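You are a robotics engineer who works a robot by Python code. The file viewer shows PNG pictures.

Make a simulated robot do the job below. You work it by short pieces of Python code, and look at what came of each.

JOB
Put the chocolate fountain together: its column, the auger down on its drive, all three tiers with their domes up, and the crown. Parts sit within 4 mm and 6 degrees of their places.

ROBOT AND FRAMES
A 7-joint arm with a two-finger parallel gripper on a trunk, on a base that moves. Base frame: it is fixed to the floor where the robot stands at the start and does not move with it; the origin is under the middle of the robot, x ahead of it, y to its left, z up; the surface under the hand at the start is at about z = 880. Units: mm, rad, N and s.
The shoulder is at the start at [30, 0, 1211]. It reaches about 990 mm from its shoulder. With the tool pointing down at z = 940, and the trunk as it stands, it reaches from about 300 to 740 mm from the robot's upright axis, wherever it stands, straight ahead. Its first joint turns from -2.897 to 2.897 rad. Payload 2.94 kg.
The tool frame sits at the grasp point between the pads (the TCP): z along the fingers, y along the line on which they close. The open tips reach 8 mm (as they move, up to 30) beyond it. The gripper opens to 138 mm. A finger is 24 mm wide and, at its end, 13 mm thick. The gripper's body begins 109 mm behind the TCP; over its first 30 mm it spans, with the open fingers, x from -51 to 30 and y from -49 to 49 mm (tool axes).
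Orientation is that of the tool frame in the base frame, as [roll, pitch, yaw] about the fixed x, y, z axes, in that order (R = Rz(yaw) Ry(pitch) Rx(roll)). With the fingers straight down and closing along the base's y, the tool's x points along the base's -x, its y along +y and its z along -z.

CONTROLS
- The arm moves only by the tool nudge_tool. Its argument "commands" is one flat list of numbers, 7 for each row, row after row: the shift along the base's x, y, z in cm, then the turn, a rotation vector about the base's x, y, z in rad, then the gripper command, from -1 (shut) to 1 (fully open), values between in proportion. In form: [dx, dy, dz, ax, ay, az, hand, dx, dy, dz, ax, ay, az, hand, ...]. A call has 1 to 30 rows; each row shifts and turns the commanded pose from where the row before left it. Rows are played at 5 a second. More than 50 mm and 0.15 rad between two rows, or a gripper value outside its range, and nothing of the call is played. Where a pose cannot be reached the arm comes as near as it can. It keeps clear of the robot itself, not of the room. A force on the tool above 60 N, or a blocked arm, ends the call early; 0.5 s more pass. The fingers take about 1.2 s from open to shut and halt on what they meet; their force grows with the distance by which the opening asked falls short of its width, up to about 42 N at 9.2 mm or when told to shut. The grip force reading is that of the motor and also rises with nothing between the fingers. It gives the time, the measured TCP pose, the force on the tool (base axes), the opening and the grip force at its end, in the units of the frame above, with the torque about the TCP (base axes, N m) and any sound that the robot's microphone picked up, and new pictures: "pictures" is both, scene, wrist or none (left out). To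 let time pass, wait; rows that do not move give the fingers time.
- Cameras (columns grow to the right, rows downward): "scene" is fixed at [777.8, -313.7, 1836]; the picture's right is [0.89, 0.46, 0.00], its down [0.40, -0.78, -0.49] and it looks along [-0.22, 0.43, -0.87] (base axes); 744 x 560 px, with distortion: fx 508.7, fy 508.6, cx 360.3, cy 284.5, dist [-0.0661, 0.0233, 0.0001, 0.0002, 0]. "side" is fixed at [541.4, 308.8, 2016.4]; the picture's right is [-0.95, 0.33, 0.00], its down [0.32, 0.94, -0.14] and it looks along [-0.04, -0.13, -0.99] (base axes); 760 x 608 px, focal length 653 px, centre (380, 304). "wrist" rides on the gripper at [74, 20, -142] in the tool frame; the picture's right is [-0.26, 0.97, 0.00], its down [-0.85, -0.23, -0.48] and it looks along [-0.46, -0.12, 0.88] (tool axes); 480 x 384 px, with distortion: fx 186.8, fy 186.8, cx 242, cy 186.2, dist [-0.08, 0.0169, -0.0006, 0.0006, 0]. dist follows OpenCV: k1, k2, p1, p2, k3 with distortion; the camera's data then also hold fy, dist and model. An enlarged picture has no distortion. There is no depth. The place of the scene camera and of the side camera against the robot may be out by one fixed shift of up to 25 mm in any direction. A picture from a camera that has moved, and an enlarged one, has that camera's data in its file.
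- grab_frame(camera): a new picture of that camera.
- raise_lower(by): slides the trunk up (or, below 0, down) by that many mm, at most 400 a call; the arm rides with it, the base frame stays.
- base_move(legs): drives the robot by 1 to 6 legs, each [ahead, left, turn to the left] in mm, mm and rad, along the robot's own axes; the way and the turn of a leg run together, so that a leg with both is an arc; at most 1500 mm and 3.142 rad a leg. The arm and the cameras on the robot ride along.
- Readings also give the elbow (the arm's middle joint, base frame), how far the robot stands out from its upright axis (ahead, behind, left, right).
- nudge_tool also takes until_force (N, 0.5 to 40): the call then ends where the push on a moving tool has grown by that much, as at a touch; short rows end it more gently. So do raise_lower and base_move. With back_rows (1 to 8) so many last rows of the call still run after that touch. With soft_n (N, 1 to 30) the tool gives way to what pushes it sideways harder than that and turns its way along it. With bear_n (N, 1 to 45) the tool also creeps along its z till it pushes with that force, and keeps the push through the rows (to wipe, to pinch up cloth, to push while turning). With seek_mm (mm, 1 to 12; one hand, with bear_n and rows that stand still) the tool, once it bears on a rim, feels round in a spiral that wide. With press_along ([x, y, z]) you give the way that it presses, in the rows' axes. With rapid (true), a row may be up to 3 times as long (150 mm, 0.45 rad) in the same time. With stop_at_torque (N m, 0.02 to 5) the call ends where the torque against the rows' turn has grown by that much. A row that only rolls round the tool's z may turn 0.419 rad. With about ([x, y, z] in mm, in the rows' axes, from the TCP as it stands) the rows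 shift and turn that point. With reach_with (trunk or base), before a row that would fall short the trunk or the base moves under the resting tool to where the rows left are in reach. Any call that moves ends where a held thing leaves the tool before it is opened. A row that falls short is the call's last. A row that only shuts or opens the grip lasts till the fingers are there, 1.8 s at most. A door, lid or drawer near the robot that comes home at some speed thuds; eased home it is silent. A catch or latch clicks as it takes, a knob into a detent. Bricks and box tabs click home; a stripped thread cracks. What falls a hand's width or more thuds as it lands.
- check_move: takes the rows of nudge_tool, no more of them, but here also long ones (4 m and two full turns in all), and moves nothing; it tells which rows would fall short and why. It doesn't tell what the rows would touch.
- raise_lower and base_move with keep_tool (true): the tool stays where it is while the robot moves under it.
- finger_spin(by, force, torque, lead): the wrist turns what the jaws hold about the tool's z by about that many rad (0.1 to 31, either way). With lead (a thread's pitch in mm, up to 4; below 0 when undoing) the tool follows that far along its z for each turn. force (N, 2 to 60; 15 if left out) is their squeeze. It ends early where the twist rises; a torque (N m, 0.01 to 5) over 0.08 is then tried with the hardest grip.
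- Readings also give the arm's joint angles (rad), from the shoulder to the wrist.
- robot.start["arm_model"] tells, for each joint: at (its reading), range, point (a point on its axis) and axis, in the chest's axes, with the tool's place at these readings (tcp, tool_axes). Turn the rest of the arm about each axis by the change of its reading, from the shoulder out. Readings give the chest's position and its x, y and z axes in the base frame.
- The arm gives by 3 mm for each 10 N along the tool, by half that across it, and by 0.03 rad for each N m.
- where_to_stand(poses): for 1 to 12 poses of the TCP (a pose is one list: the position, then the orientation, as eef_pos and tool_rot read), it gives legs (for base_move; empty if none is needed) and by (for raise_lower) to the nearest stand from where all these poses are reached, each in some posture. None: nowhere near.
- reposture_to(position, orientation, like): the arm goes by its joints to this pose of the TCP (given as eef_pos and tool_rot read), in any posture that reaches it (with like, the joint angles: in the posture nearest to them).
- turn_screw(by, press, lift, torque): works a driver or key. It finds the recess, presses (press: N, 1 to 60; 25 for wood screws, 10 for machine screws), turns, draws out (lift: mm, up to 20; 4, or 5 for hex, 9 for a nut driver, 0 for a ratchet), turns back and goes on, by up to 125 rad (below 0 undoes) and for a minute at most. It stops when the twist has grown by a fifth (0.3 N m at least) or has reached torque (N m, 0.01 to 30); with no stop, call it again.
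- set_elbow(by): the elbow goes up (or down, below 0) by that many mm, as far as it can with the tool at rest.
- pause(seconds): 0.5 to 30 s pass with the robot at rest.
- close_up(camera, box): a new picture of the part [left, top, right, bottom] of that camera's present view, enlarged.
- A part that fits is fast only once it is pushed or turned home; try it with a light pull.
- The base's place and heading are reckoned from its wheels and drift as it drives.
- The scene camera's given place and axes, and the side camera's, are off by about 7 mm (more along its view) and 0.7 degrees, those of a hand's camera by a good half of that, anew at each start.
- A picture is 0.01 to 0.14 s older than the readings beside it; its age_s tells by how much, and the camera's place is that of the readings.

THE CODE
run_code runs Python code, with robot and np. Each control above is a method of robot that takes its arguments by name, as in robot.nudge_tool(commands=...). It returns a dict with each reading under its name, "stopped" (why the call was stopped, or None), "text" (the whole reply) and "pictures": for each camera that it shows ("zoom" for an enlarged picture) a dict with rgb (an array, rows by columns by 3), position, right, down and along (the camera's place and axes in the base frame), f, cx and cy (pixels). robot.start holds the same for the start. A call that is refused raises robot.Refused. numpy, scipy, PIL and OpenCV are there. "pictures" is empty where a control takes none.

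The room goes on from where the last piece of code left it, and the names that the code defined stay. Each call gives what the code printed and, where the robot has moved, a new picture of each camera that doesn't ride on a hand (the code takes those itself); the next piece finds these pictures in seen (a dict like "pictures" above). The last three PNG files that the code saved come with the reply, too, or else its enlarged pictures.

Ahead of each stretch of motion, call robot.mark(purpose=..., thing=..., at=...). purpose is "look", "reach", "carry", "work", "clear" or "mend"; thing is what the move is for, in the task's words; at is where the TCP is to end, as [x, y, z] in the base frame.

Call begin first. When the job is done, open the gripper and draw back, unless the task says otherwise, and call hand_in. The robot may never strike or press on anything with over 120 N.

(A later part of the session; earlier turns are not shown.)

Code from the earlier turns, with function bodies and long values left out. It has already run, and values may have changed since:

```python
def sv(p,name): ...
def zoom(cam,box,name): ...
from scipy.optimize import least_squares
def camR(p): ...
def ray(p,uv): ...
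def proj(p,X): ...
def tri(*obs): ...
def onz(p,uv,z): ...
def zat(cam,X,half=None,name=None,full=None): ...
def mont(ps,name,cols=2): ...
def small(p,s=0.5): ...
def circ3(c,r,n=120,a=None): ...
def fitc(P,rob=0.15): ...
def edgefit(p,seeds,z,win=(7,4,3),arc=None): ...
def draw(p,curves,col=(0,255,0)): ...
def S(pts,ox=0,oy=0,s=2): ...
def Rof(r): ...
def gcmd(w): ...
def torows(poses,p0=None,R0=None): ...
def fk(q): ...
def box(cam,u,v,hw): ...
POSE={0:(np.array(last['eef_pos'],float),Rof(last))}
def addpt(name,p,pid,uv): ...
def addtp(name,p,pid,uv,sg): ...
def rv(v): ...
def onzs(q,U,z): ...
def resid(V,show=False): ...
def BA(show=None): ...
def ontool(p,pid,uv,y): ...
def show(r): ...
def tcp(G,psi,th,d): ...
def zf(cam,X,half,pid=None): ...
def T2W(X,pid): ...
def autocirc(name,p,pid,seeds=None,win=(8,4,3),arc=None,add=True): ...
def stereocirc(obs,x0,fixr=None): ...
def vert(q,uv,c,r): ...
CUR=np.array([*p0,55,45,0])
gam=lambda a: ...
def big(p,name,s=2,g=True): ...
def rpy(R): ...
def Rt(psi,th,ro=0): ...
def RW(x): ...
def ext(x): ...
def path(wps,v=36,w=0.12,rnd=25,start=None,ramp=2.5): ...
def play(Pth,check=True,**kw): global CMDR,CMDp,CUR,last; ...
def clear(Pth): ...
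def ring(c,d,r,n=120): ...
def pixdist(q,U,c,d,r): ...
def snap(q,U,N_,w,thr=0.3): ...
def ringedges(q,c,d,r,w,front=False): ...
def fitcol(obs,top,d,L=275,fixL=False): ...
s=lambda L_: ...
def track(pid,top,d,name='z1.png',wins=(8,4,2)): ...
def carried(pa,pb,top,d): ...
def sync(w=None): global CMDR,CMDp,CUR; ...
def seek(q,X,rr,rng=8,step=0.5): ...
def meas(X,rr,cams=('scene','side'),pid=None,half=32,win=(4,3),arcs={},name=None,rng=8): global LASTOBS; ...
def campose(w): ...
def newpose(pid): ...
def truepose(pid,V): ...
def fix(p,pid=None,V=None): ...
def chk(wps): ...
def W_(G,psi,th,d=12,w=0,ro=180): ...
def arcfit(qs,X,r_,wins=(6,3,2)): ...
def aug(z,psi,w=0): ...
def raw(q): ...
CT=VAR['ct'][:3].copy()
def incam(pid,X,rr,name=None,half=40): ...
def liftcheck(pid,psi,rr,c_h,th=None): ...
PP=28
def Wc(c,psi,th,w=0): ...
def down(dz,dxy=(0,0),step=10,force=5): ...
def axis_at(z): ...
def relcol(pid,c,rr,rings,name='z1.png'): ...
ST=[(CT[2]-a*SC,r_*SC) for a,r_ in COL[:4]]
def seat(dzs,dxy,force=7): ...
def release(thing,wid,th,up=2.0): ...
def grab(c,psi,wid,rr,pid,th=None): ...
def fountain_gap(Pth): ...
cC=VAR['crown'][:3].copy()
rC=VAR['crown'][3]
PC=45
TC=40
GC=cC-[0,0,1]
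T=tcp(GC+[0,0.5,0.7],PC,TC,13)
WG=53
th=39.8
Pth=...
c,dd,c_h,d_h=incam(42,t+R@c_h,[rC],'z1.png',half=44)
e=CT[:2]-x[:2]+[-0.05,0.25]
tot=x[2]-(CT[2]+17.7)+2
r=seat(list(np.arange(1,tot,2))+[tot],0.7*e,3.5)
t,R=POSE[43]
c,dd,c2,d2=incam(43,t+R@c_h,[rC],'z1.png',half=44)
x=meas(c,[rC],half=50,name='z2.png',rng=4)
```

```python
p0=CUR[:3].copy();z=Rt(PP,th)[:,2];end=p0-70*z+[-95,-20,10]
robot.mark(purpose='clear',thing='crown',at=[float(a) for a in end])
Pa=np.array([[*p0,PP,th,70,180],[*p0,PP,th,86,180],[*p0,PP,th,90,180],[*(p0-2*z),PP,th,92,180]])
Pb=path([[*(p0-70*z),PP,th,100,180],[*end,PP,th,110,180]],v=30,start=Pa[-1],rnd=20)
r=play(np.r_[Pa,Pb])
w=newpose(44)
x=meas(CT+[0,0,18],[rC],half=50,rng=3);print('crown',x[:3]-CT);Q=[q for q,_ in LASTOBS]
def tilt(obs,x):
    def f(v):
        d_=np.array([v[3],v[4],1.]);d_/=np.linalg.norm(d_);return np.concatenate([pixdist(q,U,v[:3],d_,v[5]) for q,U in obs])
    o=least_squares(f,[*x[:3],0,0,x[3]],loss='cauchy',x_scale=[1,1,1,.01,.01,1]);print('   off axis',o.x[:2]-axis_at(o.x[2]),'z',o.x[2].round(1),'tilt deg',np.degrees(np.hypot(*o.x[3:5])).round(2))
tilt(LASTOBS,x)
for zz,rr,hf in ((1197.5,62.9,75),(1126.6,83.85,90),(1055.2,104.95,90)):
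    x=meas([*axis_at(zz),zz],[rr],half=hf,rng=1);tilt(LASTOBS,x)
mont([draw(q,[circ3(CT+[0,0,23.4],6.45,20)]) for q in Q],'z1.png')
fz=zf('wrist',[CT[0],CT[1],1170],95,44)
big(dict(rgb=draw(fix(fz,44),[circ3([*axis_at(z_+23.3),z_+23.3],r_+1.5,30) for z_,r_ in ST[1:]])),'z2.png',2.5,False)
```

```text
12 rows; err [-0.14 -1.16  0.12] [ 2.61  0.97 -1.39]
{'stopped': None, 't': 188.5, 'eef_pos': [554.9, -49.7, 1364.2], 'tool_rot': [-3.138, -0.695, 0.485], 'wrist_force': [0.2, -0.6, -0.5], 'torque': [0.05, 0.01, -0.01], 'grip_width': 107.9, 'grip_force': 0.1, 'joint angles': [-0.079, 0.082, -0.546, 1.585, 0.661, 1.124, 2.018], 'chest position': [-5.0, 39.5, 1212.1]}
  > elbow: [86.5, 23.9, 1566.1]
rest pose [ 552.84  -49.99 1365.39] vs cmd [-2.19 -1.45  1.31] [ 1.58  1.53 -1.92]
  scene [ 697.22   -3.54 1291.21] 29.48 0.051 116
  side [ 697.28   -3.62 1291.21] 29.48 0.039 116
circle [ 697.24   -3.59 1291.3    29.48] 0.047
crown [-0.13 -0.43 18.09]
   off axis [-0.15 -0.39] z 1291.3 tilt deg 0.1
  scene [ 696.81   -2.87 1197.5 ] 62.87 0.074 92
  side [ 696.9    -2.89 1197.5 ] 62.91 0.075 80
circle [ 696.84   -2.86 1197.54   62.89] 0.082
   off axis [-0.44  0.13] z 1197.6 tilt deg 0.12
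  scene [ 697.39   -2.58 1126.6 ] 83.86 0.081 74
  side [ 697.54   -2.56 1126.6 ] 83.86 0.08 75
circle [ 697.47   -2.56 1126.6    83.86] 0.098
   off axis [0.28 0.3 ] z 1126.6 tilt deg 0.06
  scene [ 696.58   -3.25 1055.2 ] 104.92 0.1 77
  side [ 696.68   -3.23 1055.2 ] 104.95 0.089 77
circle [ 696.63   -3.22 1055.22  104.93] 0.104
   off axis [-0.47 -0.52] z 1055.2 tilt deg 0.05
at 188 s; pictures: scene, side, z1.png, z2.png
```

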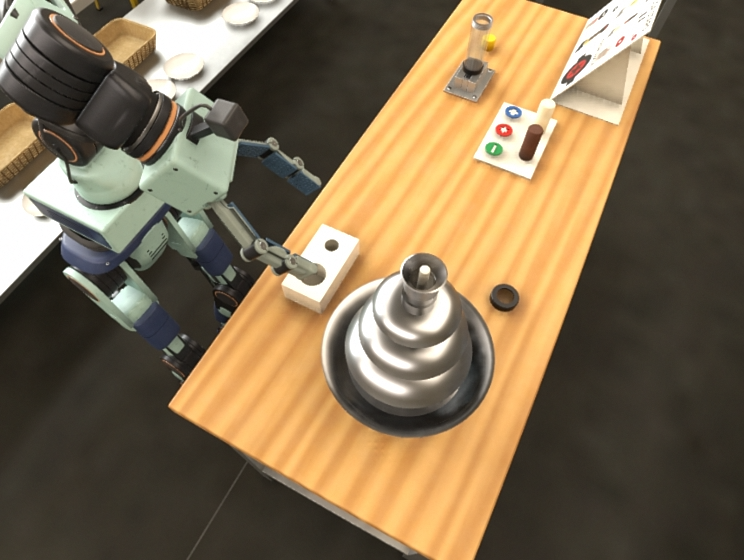

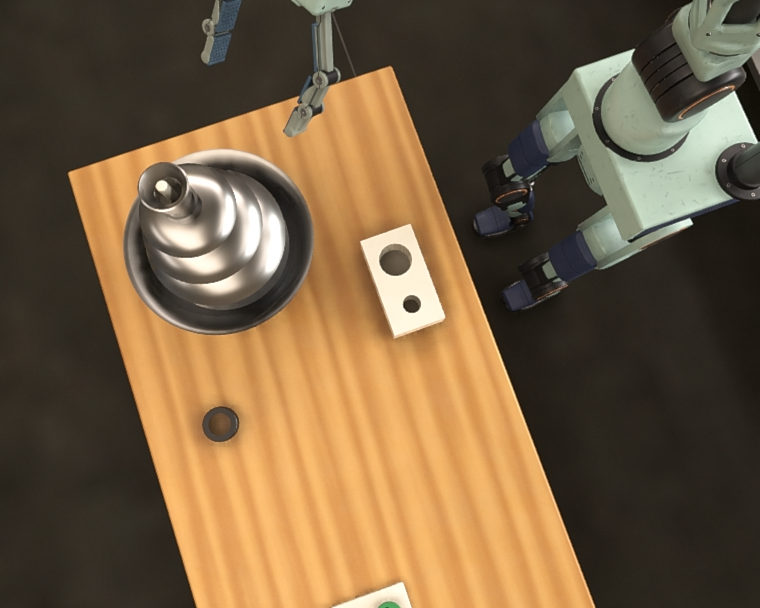

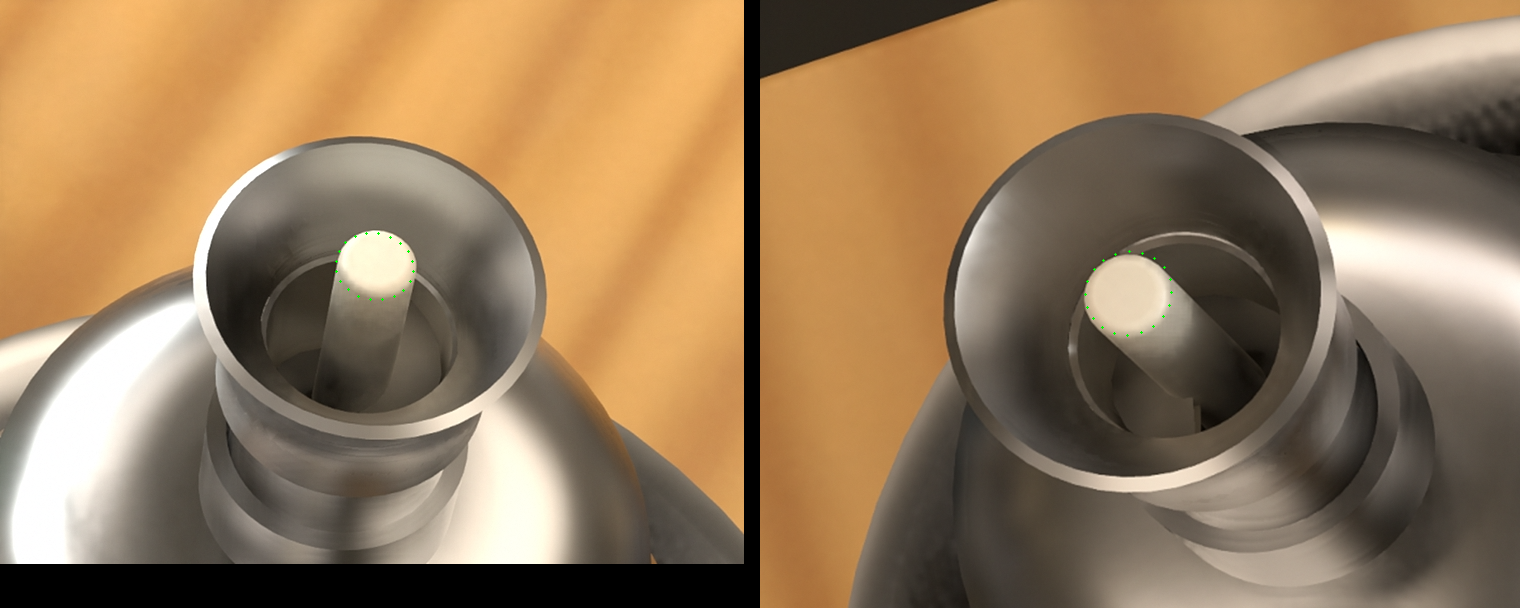

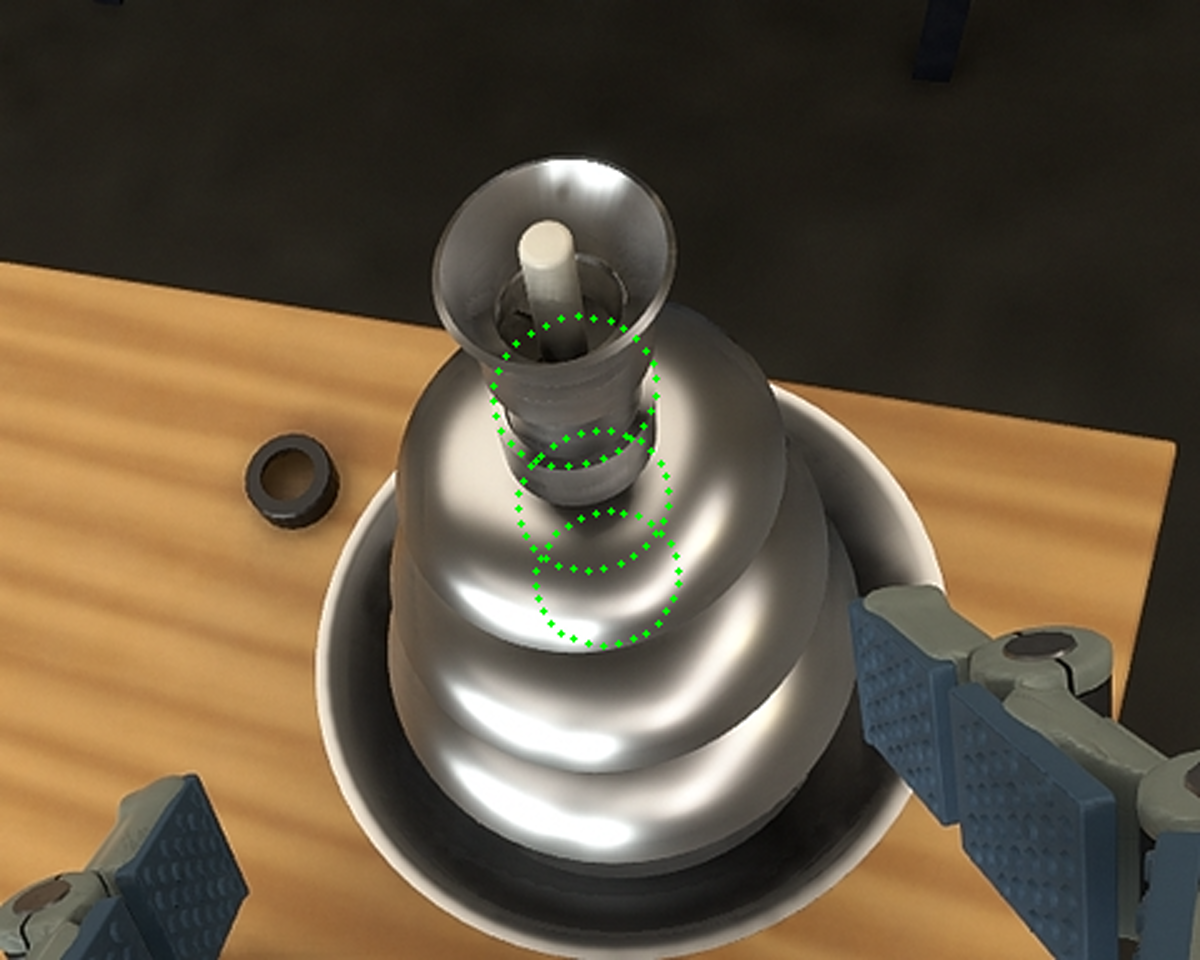

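Request:
hand_in()

```text
Handed in.
```

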